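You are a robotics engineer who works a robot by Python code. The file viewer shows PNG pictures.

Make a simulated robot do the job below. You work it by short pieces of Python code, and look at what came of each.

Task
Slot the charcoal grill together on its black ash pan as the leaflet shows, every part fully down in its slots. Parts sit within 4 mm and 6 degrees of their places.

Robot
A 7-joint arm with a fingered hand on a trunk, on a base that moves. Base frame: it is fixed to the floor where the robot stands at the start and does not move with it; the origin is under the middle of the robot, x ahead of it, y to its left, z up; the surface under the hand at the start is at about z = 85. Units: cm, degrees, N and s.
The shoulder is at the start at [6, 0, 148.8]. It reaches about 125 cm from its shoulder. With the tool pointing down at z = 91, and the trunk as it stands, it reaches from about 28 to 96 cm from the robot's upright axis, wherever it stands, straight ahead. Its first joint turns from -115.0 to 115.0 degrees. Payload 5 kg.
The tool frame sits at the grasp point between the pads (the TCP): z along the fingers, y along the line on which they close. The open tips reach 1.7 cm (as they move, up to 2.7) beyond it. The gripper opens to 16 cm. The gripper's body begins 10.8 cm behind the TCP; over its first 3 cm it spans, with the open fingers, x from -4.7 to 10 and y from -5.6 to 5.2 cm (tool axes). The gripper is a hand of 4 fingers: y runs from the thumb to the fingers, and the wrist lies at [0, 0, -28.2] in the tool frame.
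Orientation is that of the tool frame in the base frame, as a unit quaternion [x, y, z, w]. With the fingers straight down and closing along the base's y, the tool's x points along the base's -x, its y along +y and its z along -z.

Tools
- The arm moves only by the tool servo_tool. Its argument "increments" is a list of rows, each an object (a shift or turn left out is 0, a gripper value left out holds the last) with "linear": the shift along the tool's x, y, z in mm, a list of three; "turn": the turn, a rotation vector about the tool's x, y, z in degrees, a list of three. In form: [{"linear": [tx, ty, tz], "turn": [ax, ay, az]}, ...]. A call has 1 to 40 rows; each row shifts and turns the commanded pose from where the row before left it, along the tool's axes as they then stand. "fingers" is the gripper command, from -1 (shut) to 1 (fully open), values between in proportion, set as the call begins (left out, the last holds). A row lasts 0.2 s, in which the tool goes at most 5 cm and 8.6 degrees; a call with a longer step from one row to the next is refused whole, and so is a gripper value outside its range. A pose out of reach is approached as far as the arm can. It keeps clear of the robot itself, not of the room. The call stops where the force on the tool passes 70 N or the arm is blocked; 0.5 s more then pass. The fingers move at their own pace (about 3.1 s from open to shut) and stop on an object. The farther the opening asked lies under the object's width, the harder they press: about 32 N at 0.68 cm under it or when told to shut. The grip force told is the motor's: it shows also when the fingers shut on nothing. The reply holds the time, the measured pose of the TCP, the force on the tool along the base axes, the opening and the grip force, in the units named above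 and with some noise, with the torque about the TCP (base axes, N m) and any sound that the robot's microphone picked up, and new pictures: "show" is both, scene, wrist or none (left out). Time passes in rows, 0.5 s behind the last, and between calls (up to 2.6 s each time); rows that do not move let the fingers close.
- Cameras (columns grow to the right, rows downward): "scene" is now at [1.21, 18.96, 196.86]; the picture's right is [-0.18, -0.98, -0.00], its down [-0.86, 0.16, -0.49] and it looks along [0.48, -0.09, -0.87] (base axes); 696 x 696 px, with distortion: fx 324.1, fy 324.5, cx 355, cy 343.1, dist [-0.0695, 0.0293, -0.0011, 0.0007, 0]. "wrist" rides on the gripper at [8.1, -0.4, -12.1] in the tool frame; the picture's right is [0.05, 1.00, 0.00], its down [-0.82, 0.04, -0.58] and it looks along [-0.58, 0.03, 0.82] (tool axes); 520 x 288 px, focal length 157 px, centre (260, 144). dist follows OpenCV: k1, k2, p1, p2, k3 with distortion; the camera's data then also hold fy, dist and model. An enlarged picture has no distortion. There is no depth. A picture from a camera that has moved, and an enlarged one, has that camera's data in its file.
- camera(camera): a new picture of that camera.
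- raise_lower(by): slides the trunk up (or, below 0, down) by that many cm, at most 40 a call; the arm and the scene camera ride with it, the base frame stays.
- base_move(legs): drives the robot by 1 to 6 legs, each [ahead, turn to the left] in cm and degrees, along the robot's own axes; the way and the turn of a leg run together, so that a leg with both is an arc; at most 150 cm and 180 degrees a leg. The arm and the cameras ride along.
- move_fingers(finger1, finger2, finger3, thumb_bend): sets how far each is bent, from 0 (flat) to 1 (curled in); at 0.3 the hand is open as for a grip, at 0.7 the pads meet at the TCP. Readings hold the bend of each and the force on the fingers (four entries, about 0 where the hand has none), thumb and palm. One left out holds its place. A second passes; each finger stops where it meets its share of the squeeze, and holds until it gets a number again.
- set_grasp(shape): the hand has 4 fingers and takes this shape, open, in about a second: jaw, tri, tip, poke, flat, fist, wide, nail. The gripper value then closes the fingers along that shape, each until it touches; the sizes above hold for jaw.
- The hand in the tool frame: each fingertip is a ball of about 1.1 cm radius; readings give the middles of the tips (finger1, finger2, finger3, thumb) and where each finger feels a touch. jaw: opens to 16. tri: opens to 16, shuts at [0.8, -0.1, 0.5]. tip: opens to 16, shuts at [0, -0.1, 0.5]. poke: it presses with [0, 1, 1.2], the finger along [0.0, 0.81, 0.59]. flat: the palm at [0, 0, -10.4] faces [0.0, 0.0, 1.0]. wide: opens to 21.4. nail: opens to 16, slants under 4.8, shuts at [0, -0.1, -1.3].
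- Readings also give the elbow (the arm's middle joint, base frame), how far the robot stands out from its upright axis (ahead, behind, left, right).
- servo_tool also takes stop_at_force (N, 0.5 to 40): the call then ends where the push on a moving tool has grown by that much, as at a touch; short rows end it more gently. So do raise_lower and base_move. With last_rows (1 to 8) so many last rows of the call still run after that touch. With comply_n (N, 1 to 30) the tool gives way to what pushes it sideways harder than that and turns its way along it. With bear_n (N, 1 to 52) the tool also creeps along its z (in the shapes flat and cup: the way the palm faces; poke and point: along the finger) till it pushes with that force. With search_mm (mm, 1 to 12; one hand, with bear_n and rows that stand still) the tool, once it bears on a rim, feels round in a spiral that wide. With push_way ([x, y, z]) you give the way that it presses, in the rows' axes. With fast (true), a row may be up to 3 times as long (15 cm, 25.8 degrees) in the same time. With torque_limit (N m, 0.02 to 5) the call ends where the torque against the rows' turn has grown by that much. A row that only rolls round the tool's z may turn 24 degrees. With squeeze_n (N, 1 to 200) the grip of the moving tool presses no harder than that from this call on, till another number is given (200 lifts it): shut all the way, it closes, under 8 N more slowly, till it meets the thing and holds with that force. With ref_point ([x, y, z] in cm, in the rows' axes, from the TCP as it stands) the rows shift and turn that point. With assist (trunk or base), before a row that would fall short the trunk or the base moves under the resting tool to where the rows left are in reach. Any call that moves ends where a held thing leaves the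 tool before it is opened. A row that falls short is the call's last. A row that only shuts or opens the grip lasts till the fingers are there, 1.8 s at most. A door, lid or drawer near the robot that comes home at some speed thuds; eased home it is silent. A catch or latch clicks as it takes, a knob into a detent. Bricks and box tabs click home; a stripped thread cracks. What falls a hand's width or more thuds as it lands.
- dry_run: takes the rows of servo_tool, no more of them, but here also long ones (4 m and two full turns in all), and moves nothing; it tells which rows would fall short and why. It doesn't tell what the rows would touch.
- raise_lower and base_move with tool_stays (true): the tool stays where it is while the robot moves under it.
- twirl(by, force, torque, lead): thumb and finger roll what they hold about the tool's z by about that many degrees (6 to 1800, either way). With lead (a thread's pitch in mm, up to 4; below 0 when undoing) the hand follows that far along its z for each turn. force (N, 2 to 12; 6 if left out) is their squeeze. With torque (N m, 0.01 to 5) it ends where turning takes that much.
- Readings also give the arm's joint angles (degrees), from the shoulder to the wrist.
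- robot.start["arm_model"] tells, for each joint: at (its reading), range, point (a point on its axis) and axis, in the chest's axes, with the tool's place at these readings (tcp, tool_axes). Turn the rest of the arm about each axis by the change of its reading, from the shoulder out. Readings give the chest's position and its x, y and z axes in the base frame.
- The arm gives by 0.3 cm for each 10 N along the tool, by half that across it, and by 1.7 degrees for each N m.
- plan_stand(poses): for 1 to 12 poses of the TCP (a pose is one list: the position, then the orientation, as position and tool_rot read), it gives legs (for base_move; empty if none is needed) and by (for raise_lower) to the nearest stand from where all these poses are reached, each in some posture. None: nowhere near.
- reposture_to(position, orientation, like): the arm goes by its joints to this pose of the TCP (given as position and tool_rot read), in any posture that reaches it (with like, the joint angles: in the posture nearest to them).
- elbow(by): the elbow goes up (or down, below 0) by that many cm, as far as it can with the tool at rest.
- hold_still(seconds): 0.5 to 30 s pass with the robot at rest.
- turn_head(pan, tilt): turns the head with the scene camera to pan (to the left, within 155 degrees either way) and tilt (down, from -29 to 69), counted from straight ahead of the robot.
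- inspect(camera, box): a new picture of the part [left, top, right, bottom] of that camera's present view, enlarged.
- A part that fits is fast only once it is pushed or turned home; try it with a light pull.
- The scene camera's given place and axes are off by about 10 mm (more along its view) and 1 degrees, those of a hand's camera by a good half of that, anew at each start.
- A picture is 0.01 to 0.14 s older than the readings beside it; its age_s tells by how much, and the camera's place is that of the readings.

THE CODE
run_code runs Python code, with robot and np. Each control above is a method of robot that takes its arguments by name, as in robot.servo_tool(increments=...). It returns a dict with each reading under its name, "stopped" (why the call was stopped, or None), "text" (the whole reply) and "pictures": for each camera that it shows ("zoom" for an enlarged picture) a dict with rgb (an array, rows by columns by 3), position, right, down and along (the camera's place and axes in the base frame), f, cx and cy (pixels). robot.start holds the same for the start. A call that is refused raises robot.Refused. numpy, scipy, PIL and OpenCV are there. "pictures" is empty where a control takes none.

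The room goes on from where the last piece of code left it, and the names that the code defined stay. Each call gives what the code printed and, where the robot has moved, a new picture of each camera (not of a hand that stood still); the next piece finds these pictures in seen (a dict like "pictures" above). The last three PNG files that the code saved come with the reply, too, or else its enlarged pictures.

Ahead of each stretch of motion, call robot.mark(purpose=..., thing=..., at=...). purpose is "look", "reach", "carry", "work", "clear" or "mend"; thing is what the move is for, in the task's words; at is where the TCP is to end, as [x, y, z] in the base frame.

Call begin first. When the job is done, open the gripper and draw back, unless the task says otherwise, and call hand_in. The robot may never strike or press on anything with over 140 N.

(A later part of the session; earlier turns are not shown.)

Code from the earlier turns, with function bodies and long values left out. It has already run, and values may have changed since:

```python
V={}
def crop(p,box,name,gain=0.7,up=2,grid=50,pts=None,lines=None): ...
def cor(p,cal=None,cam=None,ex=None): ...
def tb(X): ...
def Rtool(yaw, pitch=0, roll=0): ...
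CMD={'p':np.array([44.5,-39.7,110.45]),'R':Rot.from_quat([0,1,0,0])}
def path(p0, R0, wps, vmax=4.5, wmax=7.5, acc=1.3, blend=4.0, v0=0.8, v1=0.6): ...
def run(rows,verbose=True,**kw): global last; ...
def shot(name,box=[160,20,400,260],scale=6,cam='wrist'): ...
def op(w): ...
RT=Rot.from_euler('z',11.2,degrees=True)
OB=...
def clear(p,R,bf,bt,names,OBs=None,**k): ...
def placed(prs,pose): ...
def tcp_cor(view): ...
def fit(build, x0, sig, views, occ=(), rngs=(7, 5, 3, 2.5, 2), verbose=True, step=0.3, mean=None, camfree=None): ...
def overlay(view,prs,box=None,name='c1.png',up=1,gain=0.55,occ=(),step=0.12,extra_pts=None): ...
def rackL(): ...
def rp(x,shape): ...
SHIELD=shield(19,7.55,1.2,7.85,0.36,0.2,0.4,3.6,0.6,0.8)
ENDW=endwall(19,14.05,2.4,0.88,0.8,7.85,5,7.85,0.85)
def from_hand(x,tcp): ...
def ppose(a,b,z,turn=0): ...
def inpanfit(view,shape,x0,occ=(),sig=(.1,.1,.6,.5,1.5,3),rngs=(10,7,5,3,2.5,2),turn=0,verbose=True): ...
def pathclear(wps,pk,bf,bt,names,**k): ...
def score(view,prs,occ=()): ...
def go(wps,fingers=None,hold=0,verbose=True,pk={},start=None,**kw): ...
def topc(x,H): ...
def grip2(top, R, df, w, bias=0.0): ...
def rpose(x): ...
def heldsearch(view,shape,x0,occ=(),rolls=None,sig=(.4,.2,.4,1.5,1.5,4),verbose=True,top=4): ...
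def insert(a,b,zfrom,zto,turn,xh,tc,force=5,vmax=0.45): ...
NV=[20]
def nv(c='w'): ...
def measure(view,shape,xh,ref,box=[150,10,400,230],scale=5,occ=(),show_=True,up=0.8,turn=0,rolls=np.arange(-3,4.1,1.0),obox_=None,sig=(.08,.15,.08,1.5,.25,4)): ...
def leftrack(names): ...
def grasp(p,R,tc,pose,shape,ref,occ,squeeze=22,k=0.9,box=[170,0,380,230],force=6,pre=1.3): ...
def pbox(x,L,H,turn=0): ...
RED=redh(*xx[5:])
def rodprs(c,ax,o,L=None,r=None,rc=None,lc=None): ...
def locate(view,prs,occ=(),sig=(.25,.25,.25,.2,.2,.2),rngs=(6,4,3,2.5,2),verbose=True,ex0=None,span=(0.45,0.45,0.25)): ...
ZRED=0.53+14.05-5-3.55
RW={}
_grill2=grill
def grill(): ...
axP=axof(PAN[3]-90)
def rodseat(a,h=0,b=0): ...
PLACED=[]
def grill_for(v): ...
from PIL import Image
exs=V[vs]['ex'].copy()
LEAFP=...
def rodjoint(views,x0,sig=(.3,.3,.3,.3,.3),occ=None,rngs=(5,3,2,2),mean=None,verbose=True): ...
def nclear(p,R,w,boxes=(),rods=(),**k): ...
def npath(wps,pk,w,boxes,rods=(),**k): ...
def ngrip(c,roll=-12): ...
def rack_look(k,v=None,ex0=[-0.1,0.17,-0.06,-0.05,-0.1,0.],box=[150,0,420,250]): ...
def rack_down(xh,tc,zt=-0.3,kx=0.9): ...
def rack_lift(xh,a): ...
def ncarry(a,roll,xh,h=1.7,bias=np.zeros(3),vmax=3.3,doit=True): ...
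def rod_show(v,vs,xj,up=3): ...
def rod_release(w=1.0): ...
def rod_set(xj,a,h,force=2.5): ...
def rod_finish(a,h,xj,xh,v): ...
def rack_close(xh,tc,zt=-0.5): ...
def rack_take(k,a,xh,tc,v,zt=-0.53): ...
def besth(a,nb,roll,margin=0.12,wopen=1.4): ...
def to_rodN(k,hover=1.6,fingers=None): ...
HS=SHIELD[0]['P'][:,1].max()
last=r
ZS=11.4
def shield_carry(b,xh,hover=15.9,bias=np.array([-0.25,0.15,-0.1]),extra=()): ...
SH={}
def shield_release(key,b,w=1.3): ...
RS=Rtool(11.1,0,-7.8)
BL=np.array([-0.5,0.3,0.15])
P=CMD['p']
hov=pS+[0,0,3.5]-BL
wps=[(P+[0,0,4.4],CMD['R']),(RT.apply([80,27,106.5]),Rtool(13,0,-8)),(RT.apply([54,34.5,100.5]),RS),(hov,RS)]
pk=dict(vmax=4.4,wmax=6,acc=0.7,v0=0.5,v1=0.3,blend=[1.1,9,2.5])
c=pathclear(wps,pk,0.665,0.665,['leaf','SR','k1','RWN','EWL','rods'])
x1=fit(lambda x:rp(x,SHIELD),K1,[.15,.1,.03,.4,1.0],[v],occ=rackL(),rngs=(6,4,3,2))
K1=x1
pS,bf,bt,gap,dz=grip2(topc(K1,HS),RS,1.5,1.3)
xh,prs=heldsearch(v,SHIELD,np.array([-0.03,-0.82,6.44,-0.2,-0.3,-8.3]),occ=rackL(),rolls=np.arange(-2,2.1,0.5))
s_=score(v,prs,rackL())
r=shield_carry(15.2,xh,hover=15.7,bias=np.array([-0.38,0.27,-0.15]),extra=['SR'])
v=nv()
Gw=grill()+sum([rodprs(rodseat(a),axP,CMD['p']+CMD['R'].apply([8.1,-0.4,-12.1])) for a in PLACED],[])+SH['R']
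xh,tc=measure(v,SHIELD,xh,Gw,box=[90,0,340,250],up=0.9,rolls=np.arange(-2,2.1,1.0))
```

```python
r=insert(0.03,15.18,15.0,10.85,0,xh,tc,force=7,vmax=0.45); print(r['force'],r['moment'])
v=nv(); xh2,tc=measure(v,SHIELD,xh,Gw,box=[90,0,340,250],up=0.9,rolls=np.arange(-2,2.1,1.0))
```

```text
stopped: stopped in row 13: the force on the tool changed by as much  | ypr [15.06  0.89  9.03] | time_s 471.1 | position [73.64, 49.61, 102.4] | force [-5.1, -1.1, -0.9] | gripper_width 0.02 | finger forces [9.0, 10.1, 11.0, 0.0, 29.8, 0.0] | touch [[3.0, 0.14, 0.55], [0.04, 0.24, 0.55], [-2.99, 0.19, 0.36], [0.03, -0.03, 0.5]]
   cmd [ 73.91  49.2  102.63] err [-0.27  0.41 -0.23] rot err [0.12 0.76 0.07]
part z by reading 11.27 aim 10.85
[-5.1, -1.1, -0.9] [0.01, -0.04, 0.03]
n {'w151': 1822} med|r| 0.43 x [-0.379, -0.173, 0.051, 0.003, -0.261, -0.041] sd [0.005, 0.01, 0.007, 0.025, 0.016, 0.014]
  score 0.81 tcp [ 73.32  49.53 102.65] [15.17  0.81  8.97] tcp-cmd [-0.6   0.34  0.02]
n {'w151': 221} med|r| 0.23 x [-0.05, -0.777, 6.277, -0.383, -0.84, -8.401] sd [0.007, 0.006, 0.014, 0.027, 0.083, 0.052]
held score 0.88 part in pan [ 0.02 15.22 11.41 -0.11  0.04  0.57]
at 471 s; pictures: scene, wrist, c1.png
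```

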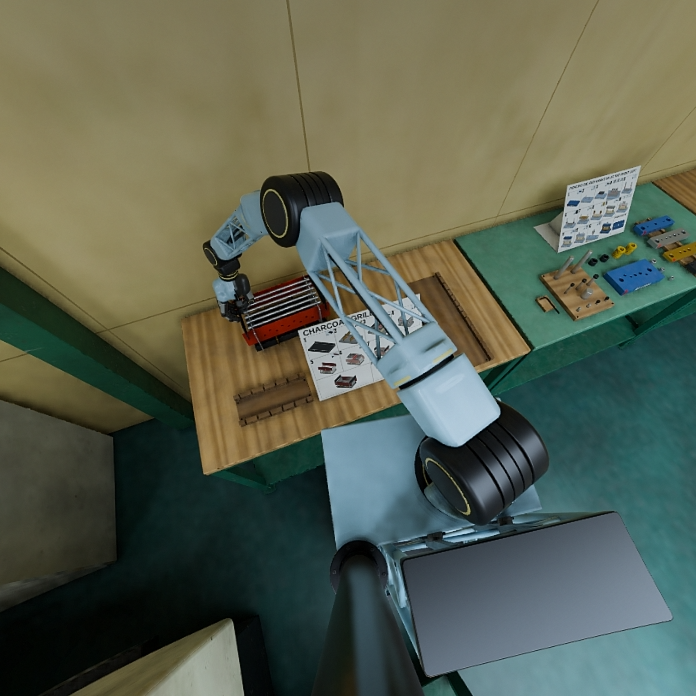

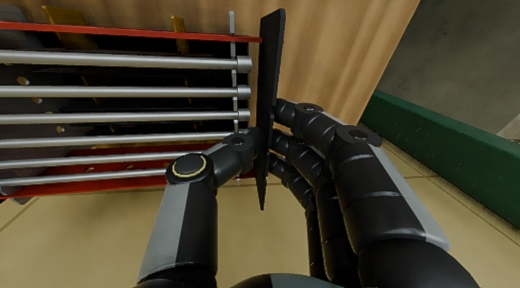

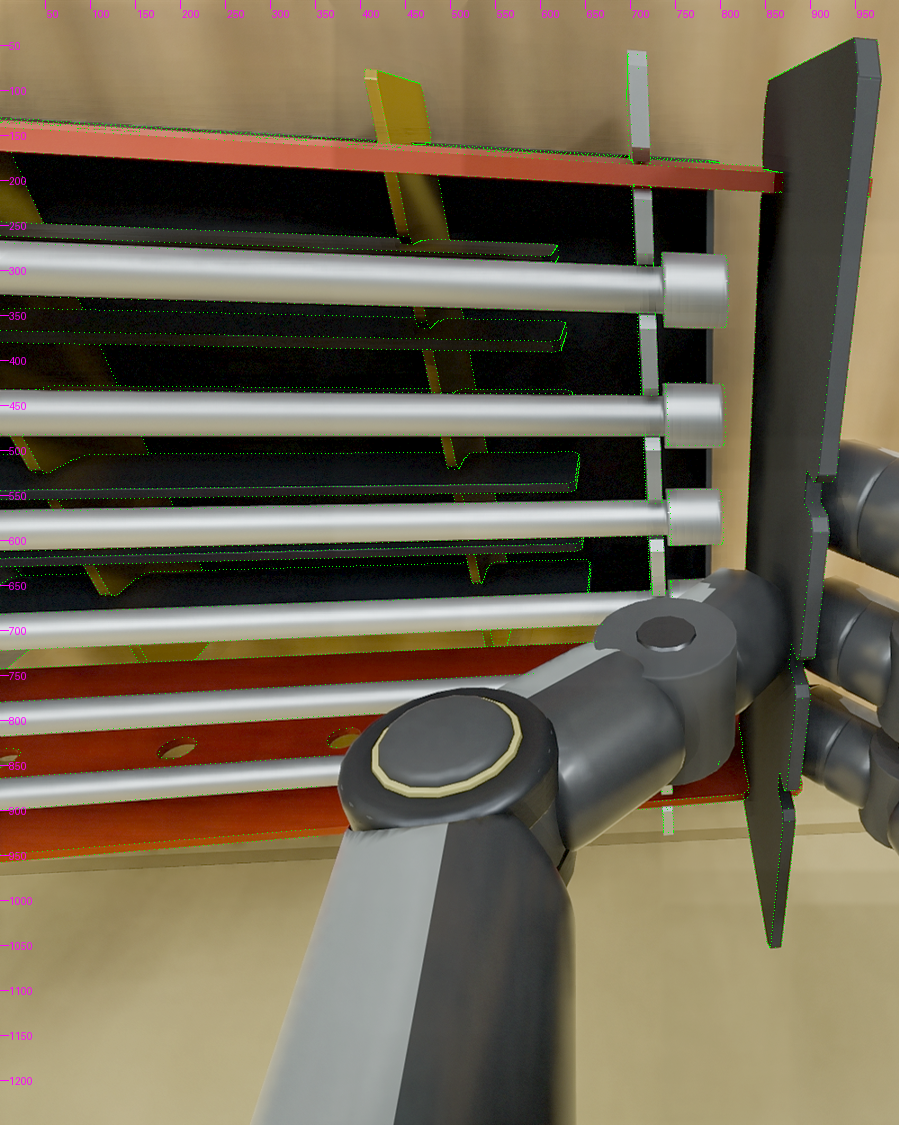

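```python
def shield_release(key,b,w=1.3,box=[90,0,340,250]):
    robot.mark(purpose='clear',thing='shield',at=[float(x) for x in CMD['p']+[0,0,4]])
    r=run([{},{}],fingers=op(w))
    v=nv(); shot(v,box,5); Gw=grill_for(v)+sum(SH.values(),[]); tc=locate(v,Gw,occ=placed(SHIELD,ppose(0.03,b,ZS)),span=(0.6,0.5,0.25))
    best=[]
    for ro in (-1.7,-0.8,0,0.8,1.7):
        x,prs=inpanfit(v,SHIELD,[0.03,b,ZS,0,0,ro],occ=Gw,sig=(.1,.1,.3,.3,.4,1),rngs=(6,4,3,2),verbose=False); best.append((score(v,prs,Gw),x,prs))
    s_,x,prs=max(best,key=lambda q:q[0]); print('score %.2f'%s_,x); SH[key]=prs; OB['S'+key]=pbox(x,19,HS)
    overlay(v,Gw+prs,up=0.9,box=[0,0,1250,1150]); return x,tc,v
xL,tc,v=shield_release('L',15.2,w=1.6)
```

```text
stopped: None | ypr [14.96  1.01  9.05] | time_s 474.3 | position [73.73, 49.68, 102.37] | force [-0.2, 0.3, 0.0] | gripper_width 1.58 | finger forces [0.1, 0.0, 0.0, 0.0, 0.1, 0.0]
n {'w152': 1810} med|r| 0.43 x [-0.435, -0.168, 0.121, 0.078, -0.14, 0.01] sd [0.005, 0.009, 0.007, 0.024, 0.016, 0.013]
  score 0.81 tcp [ 73.33  49.5  102.6 ] [15.05  0.84  9.03] tcp-cmd [-0.58  0.3  -0.03]
score 0.91 [ 0.02 15.21 11.42 -0.13 -0.06  0.25]
at 474 s; pictures: scene, wrist, c1.png
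```

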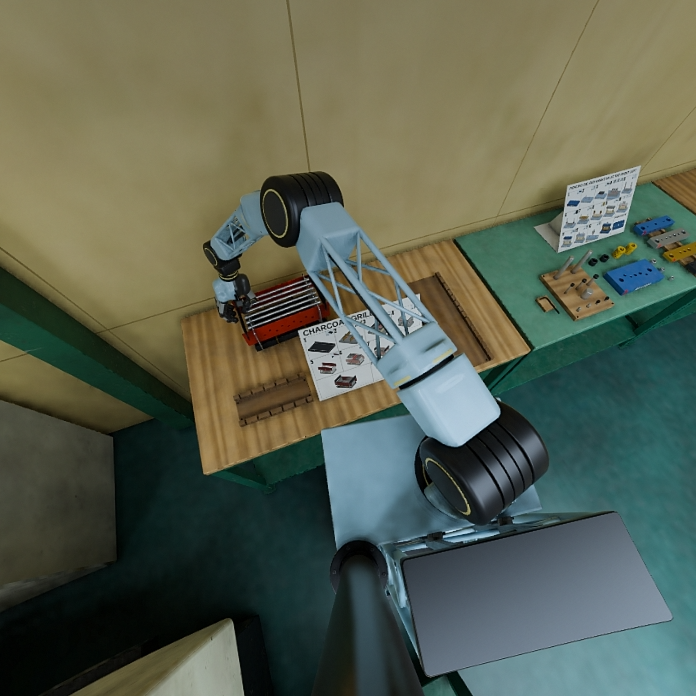

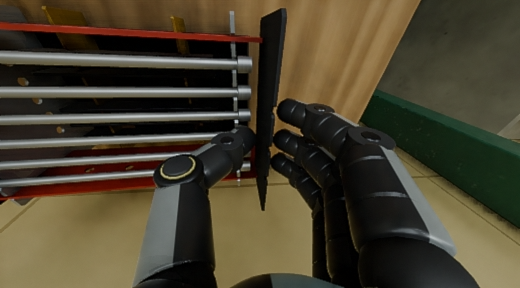

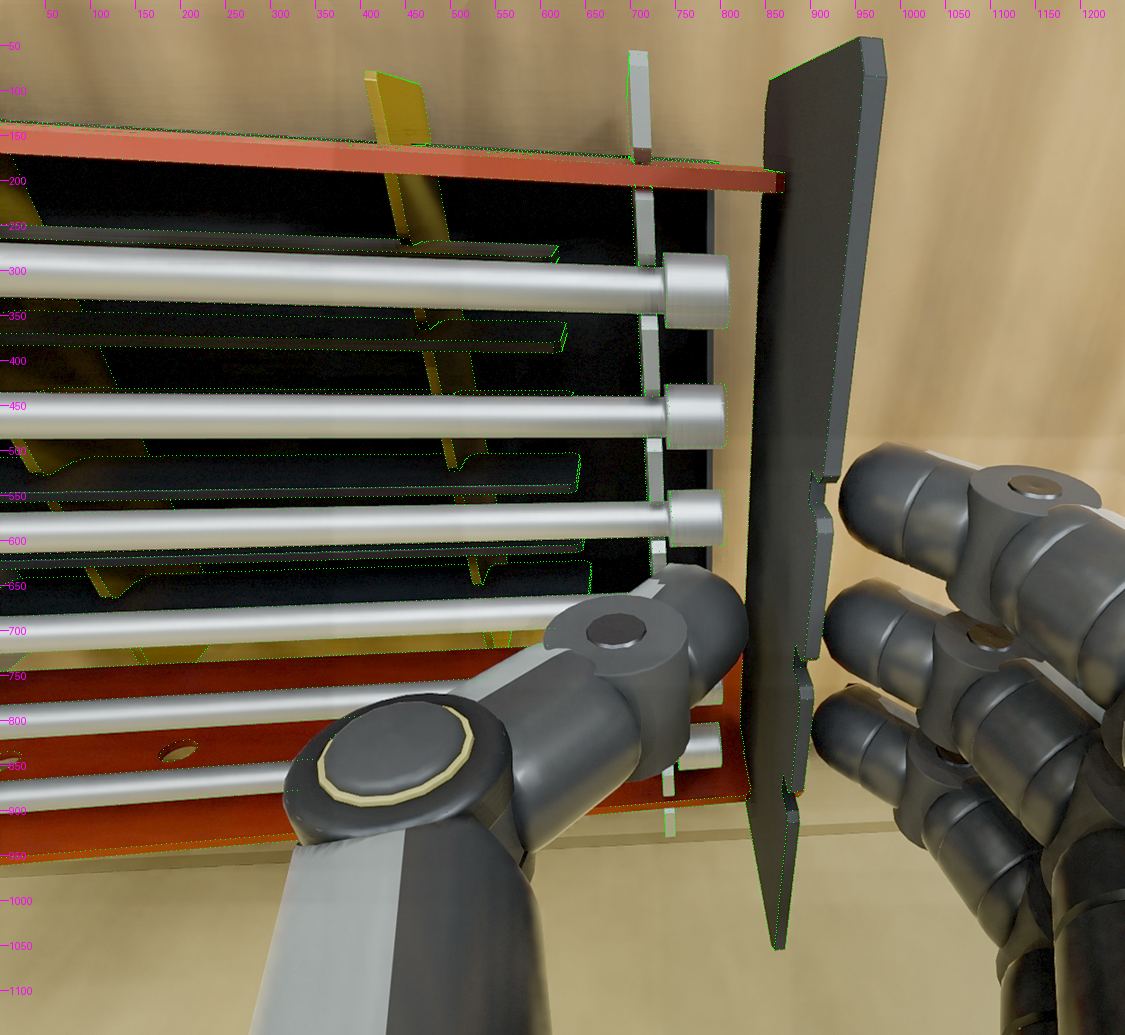

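```python
P=CMD['p']; end=RT.apply([68,36,118]); Re=Rtool(13,0,-6)
wps=[(P+[0,0,7],CMD['R']),(end,Re)]
pk=dict(vmax=3.2,wmax=5,acc=0.6,v0=0.8,v1=0.4,blend=2.5)
ps,Rs=path(P,CMD['R'],wps,**pk); cs=[]
for i,(p_,R_) in enumerate(zip(ps,Rs)):
    b_=max(0.3,0.66-0.4*((i+2)*0.2)/3.1); cs.append(clear(p_,R_,b_,b_,['leaf','SL','rods','RWN']))
print(len(ps),{k:min(c[k] for c in cs) for k in cs[0]},clear(end,Re,0.3,0.3,['leaf','SL']))
robot.mark(purpose='clear',thing='grill',at=[float(x) for x in end])
r=go(wps,fingers=1,pk=pk,hold=3); print(r['gripper_width'])
vw=nv(); shot(vw,[20,40,330,288],5); Image.fromarray(V[vw]['rgb']).save('c1.png')
vs=nv('s'); shot(vs,[215,255,345,360],6,'scene'); crop(V[vs],[0,0,780,630],'c2.png',gain=0.75,up=2,grid=0)
```

```text
12 {'leaf': 12.1, 'SL': 0.98, 'rods': 1.0, 'RWN': 5.29} {'leaf': 11.76, 'SL': 13.5}
stopped: None | ypr [12.92  0.74  5.74] | time_s 477.6 | position [59.8, 49.14, 117.98] | force [-0.5, -0.3, -1.0] | gripper_width 16.01 | finger forces [0.0, 0.0, 0.1, 0.0, 0.0, 0.0]
   cmd [ 59.71  48.52 118.  ] err [ 0.09  0.62 -0.02] rot err [-0.42  0.66 -0.08]
16.01
at 478 s; pictures: scene, wrist, c1.png, c2.png
```

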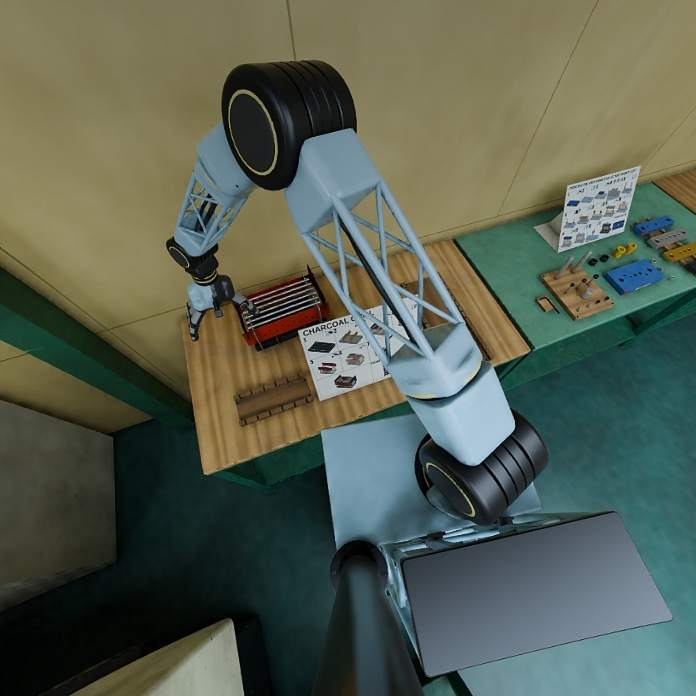

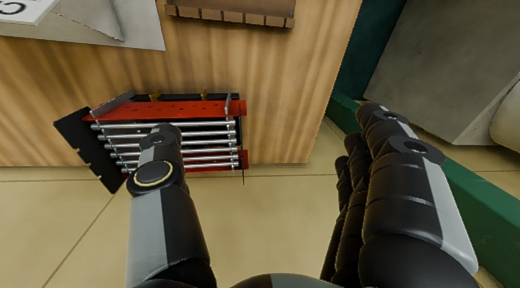

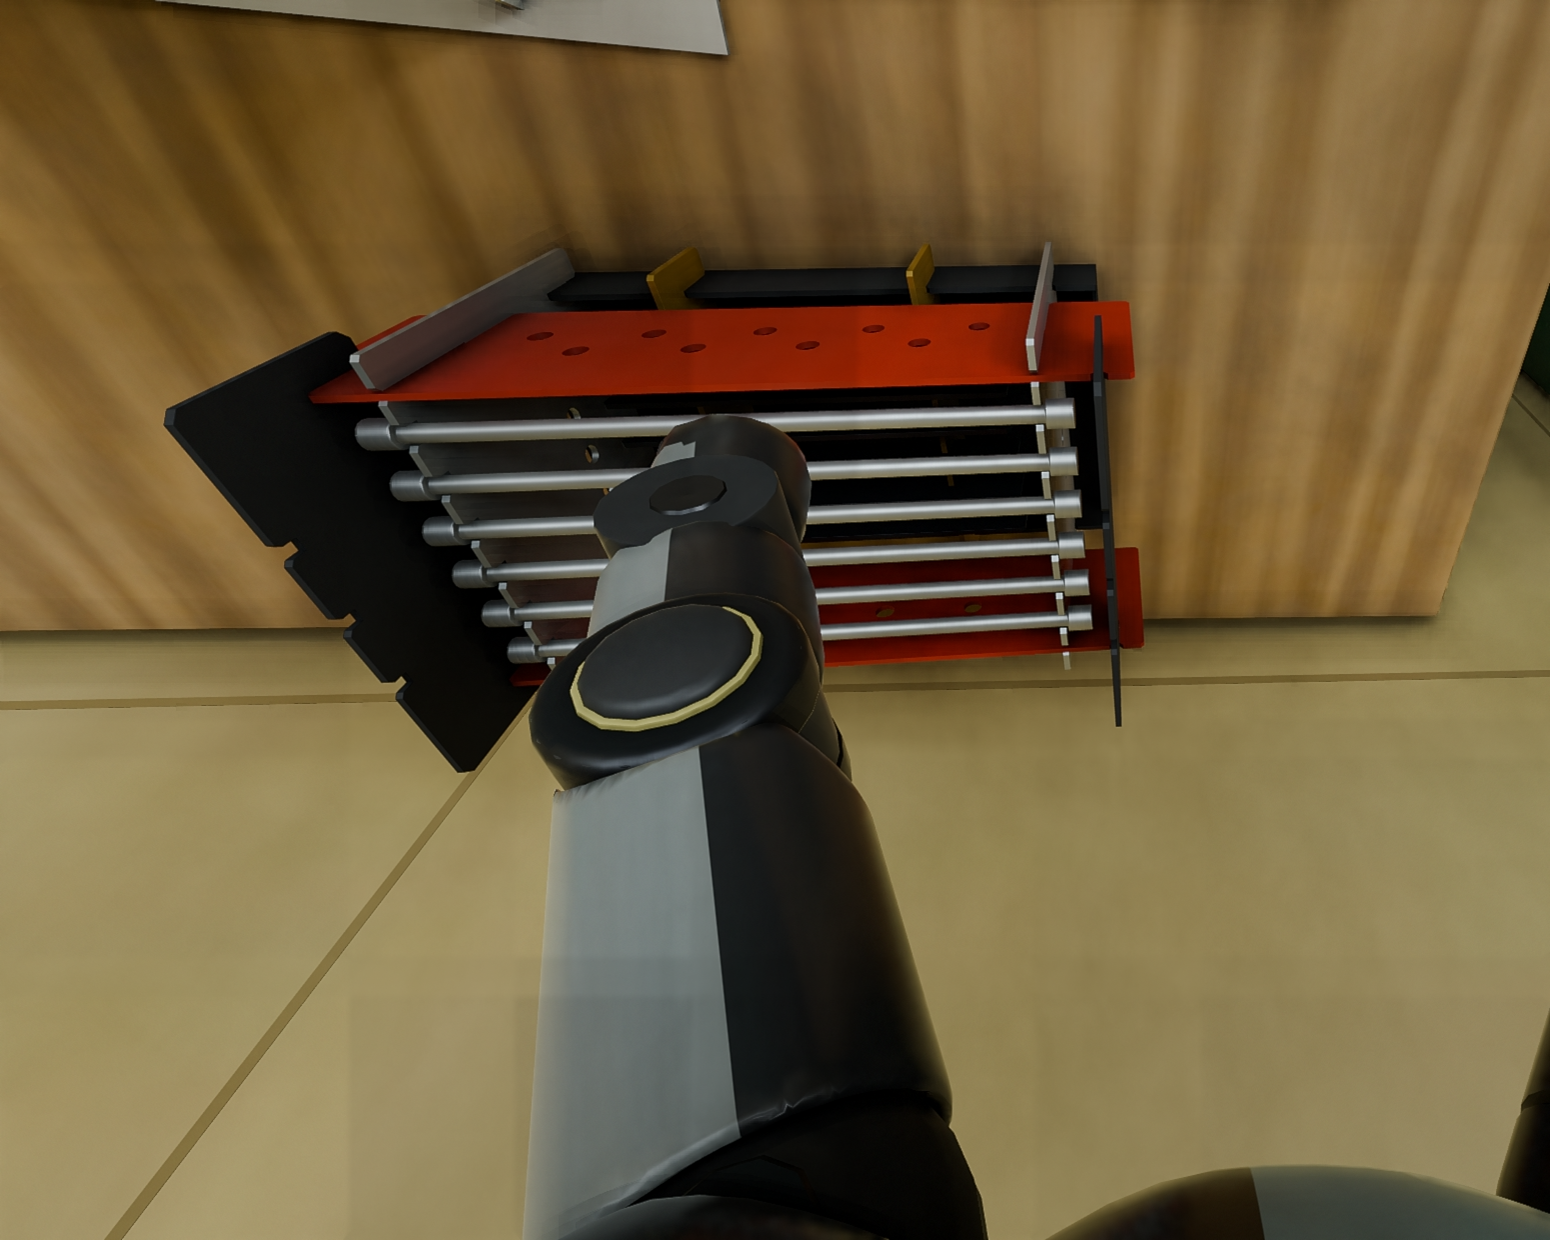

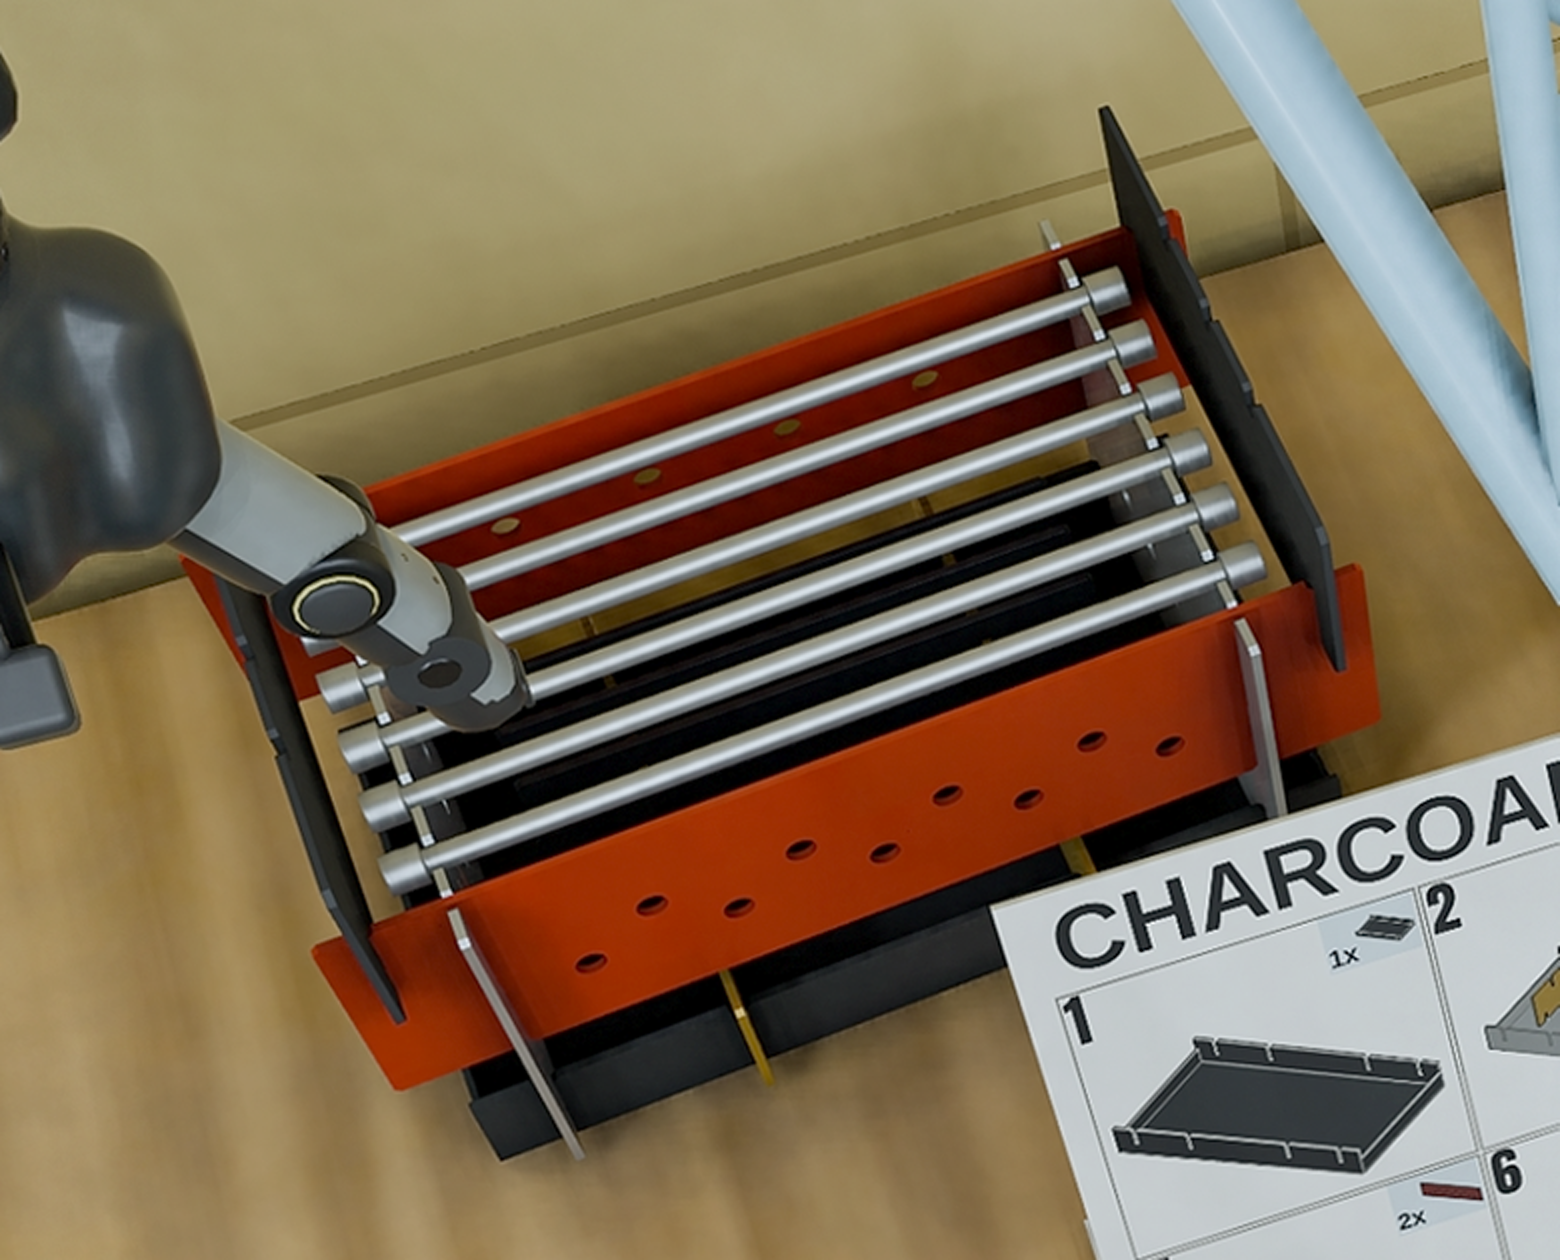

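```python
V[vw]['ex']=np.array([-0.3,-0.1,0,0,0,0.]); SS=sum(SH.values(),[])
tc=locate(vw,grill_for(vw)+SS,ex0=[-0.25,-0.12,0.0,0,-0.1,0],span=(0.7,0.7,0.5))
V[vs]['ex']=exs.copy(); Gs=grill_for(vs)+SS
fit(lambda x:Gs,[],[],[vs],occ=[LEAFP],rngs=(4,3,2,2),camfree=[.4,.4,.05,.02,.02,.05]); print('scene score %.2f'%score(vs,Gs,[LEAFP]))
for a in PLACED:
    oc={u:grill()+SS+sum([rodprs(rodseat(b_),axP,cor(V[u])['position']) for b_ in PLACED if b_!=a],[]) for u in (vw,vs)}
    x=rodjoint([vw,vs],[a,0,0,0,0],occ=oc,rngs=(5,3,2),verbose=False); print('rod %5.1f'%a,'a,b,h,da,dz',np.round(x,2))
for key,b in (('R',-15.2),('L',15.2)):
    x,prs=inpanfit([vw,vs],SHIELD,[0.03,b,ZS,0,0,0],occ=grill()+[LEAFP],sig=(.2,.2,.3,.5,.5,2),rngs=(5,3,2),verbose=False); print('shield',key,np.round(x,2))
for a in (7.85,-7.85):
    x,prs=inpanfit([vw,vs],RED,[a,0,ZRED,0,0,0],occ=_grill2()+SS+[LEAFP],turn=-90,sig=(.2,.2,.3,.5,.5,2),rngs=(4,3,2),verbose=False); print('red',np.round(x,2),'seat',ZRED)
for b in (-12.5,12.5):
    x,prs=inpanfit([vw,vs],ENDW,[0,b,0.55,0,0,0],occ=sum(RW.values(),[])+SS+[LEAFP],sig=(.2,.2,.3,.5,.5,2),rngs=(4,3,2),verbose=False); print('end wall',np.round(x,2))
overlay(vs,Gs,up=1.9,gain=0.7,occ=[LEAFP],name='c3.png')
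```

```text
n {'w153': 3525} med|r| 0.35 x [-0.301, -0.171, 0.053, 0.034, -0.123, 0.103] sd [0.014, 0.02, 0.015, 0.025, 0.022, 0.016]
  score 0.90 tcp [ 59.36  48.8  118.11] [13.11  0.58  5.74] tcp-cmd [-0.35  0.27  0.11]
n {'s154': 3269} med|r| 0.32 x [-0.295, -0.069, 0.142, 0.015, -0.07, 0.002] sd [0.034, 0.046, 0.028, 0.017, 0.015, 0.02]
scene score 0.92
rod   6.0 a,b,h,da,dz [ 5.97  0.01  0.02 -0.01 -0.01]
rod   3.6 a,b,h,da,dz [ 3.59  0.01  0.01  0.02 -0.02]
rod   1.2 a,b,h,da,dz [ 1.19 -0.07  0.01  0.01 -0.01]
rod  -1.2 a,b,h,da,dz [-1.22 -0.05  0.01  0.02 -0.02]
rod  -3.6 a,b,h,da,dz [-3.62 -0.05  0.09 -0.01  0.03]
rod  -6.0 a,b,h,da,dz [-6.06  0.02  0.1   0.01  0.04]
shield R [  0.04 -15.23  11.33  -0.02   0.    -0.05]
shield L [ 0.01 15.19 11.39 -0.06  0.02  0.02]
red [ 7.88 -0.03  6.   -0.11 -0.08  0.1 ] seat 6.03
red [-7.86 -0.02  6.02  0.06  0.09 -0.17] seat 6.03
end wall [  0.01 -12.54   0.55  -0.01  -0.07  -0.08]
end wall [-0.01 12.5   0.58  0.03 -0.1   0.07]
at 478 s; pictures: c3.png
```

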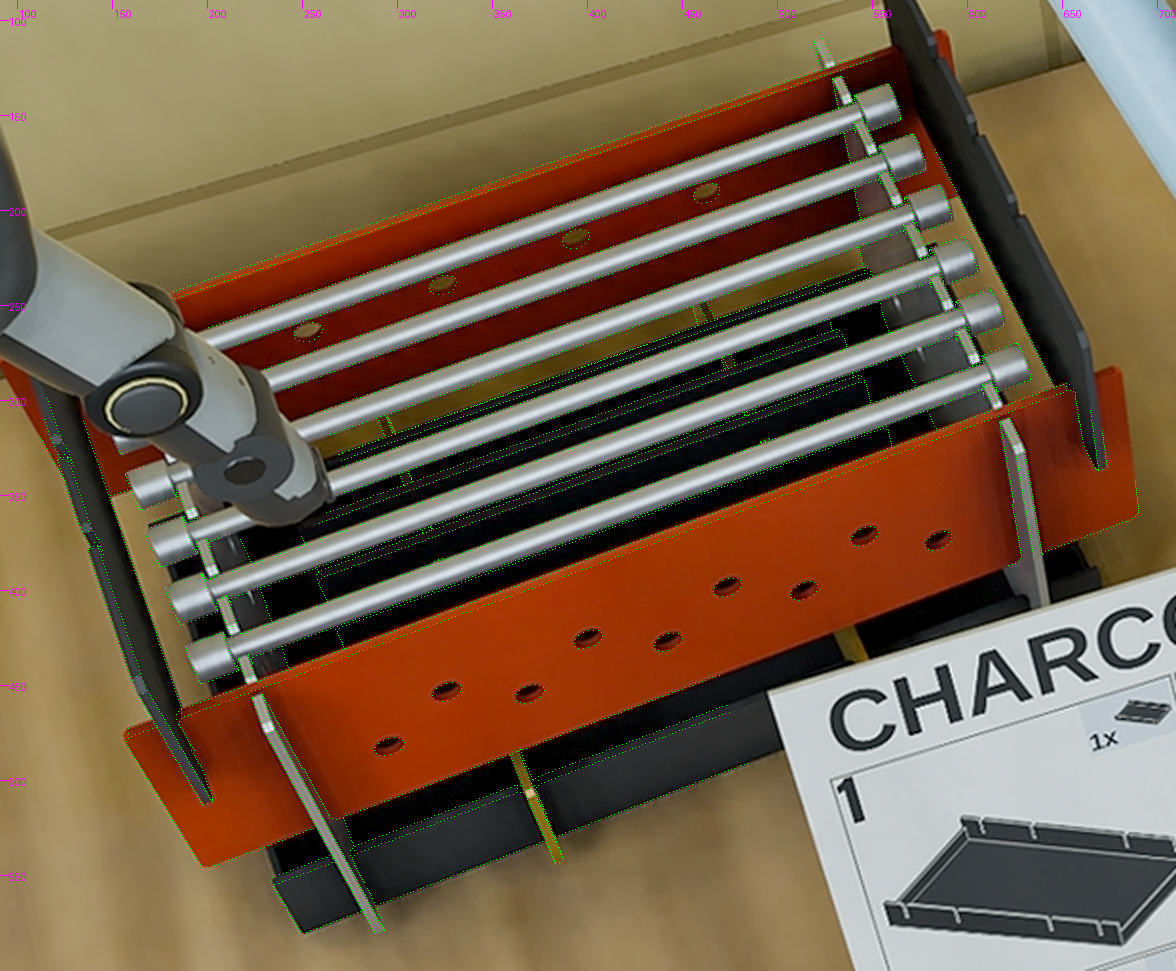

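Request:
hand_in()

```text
Handed in.
```

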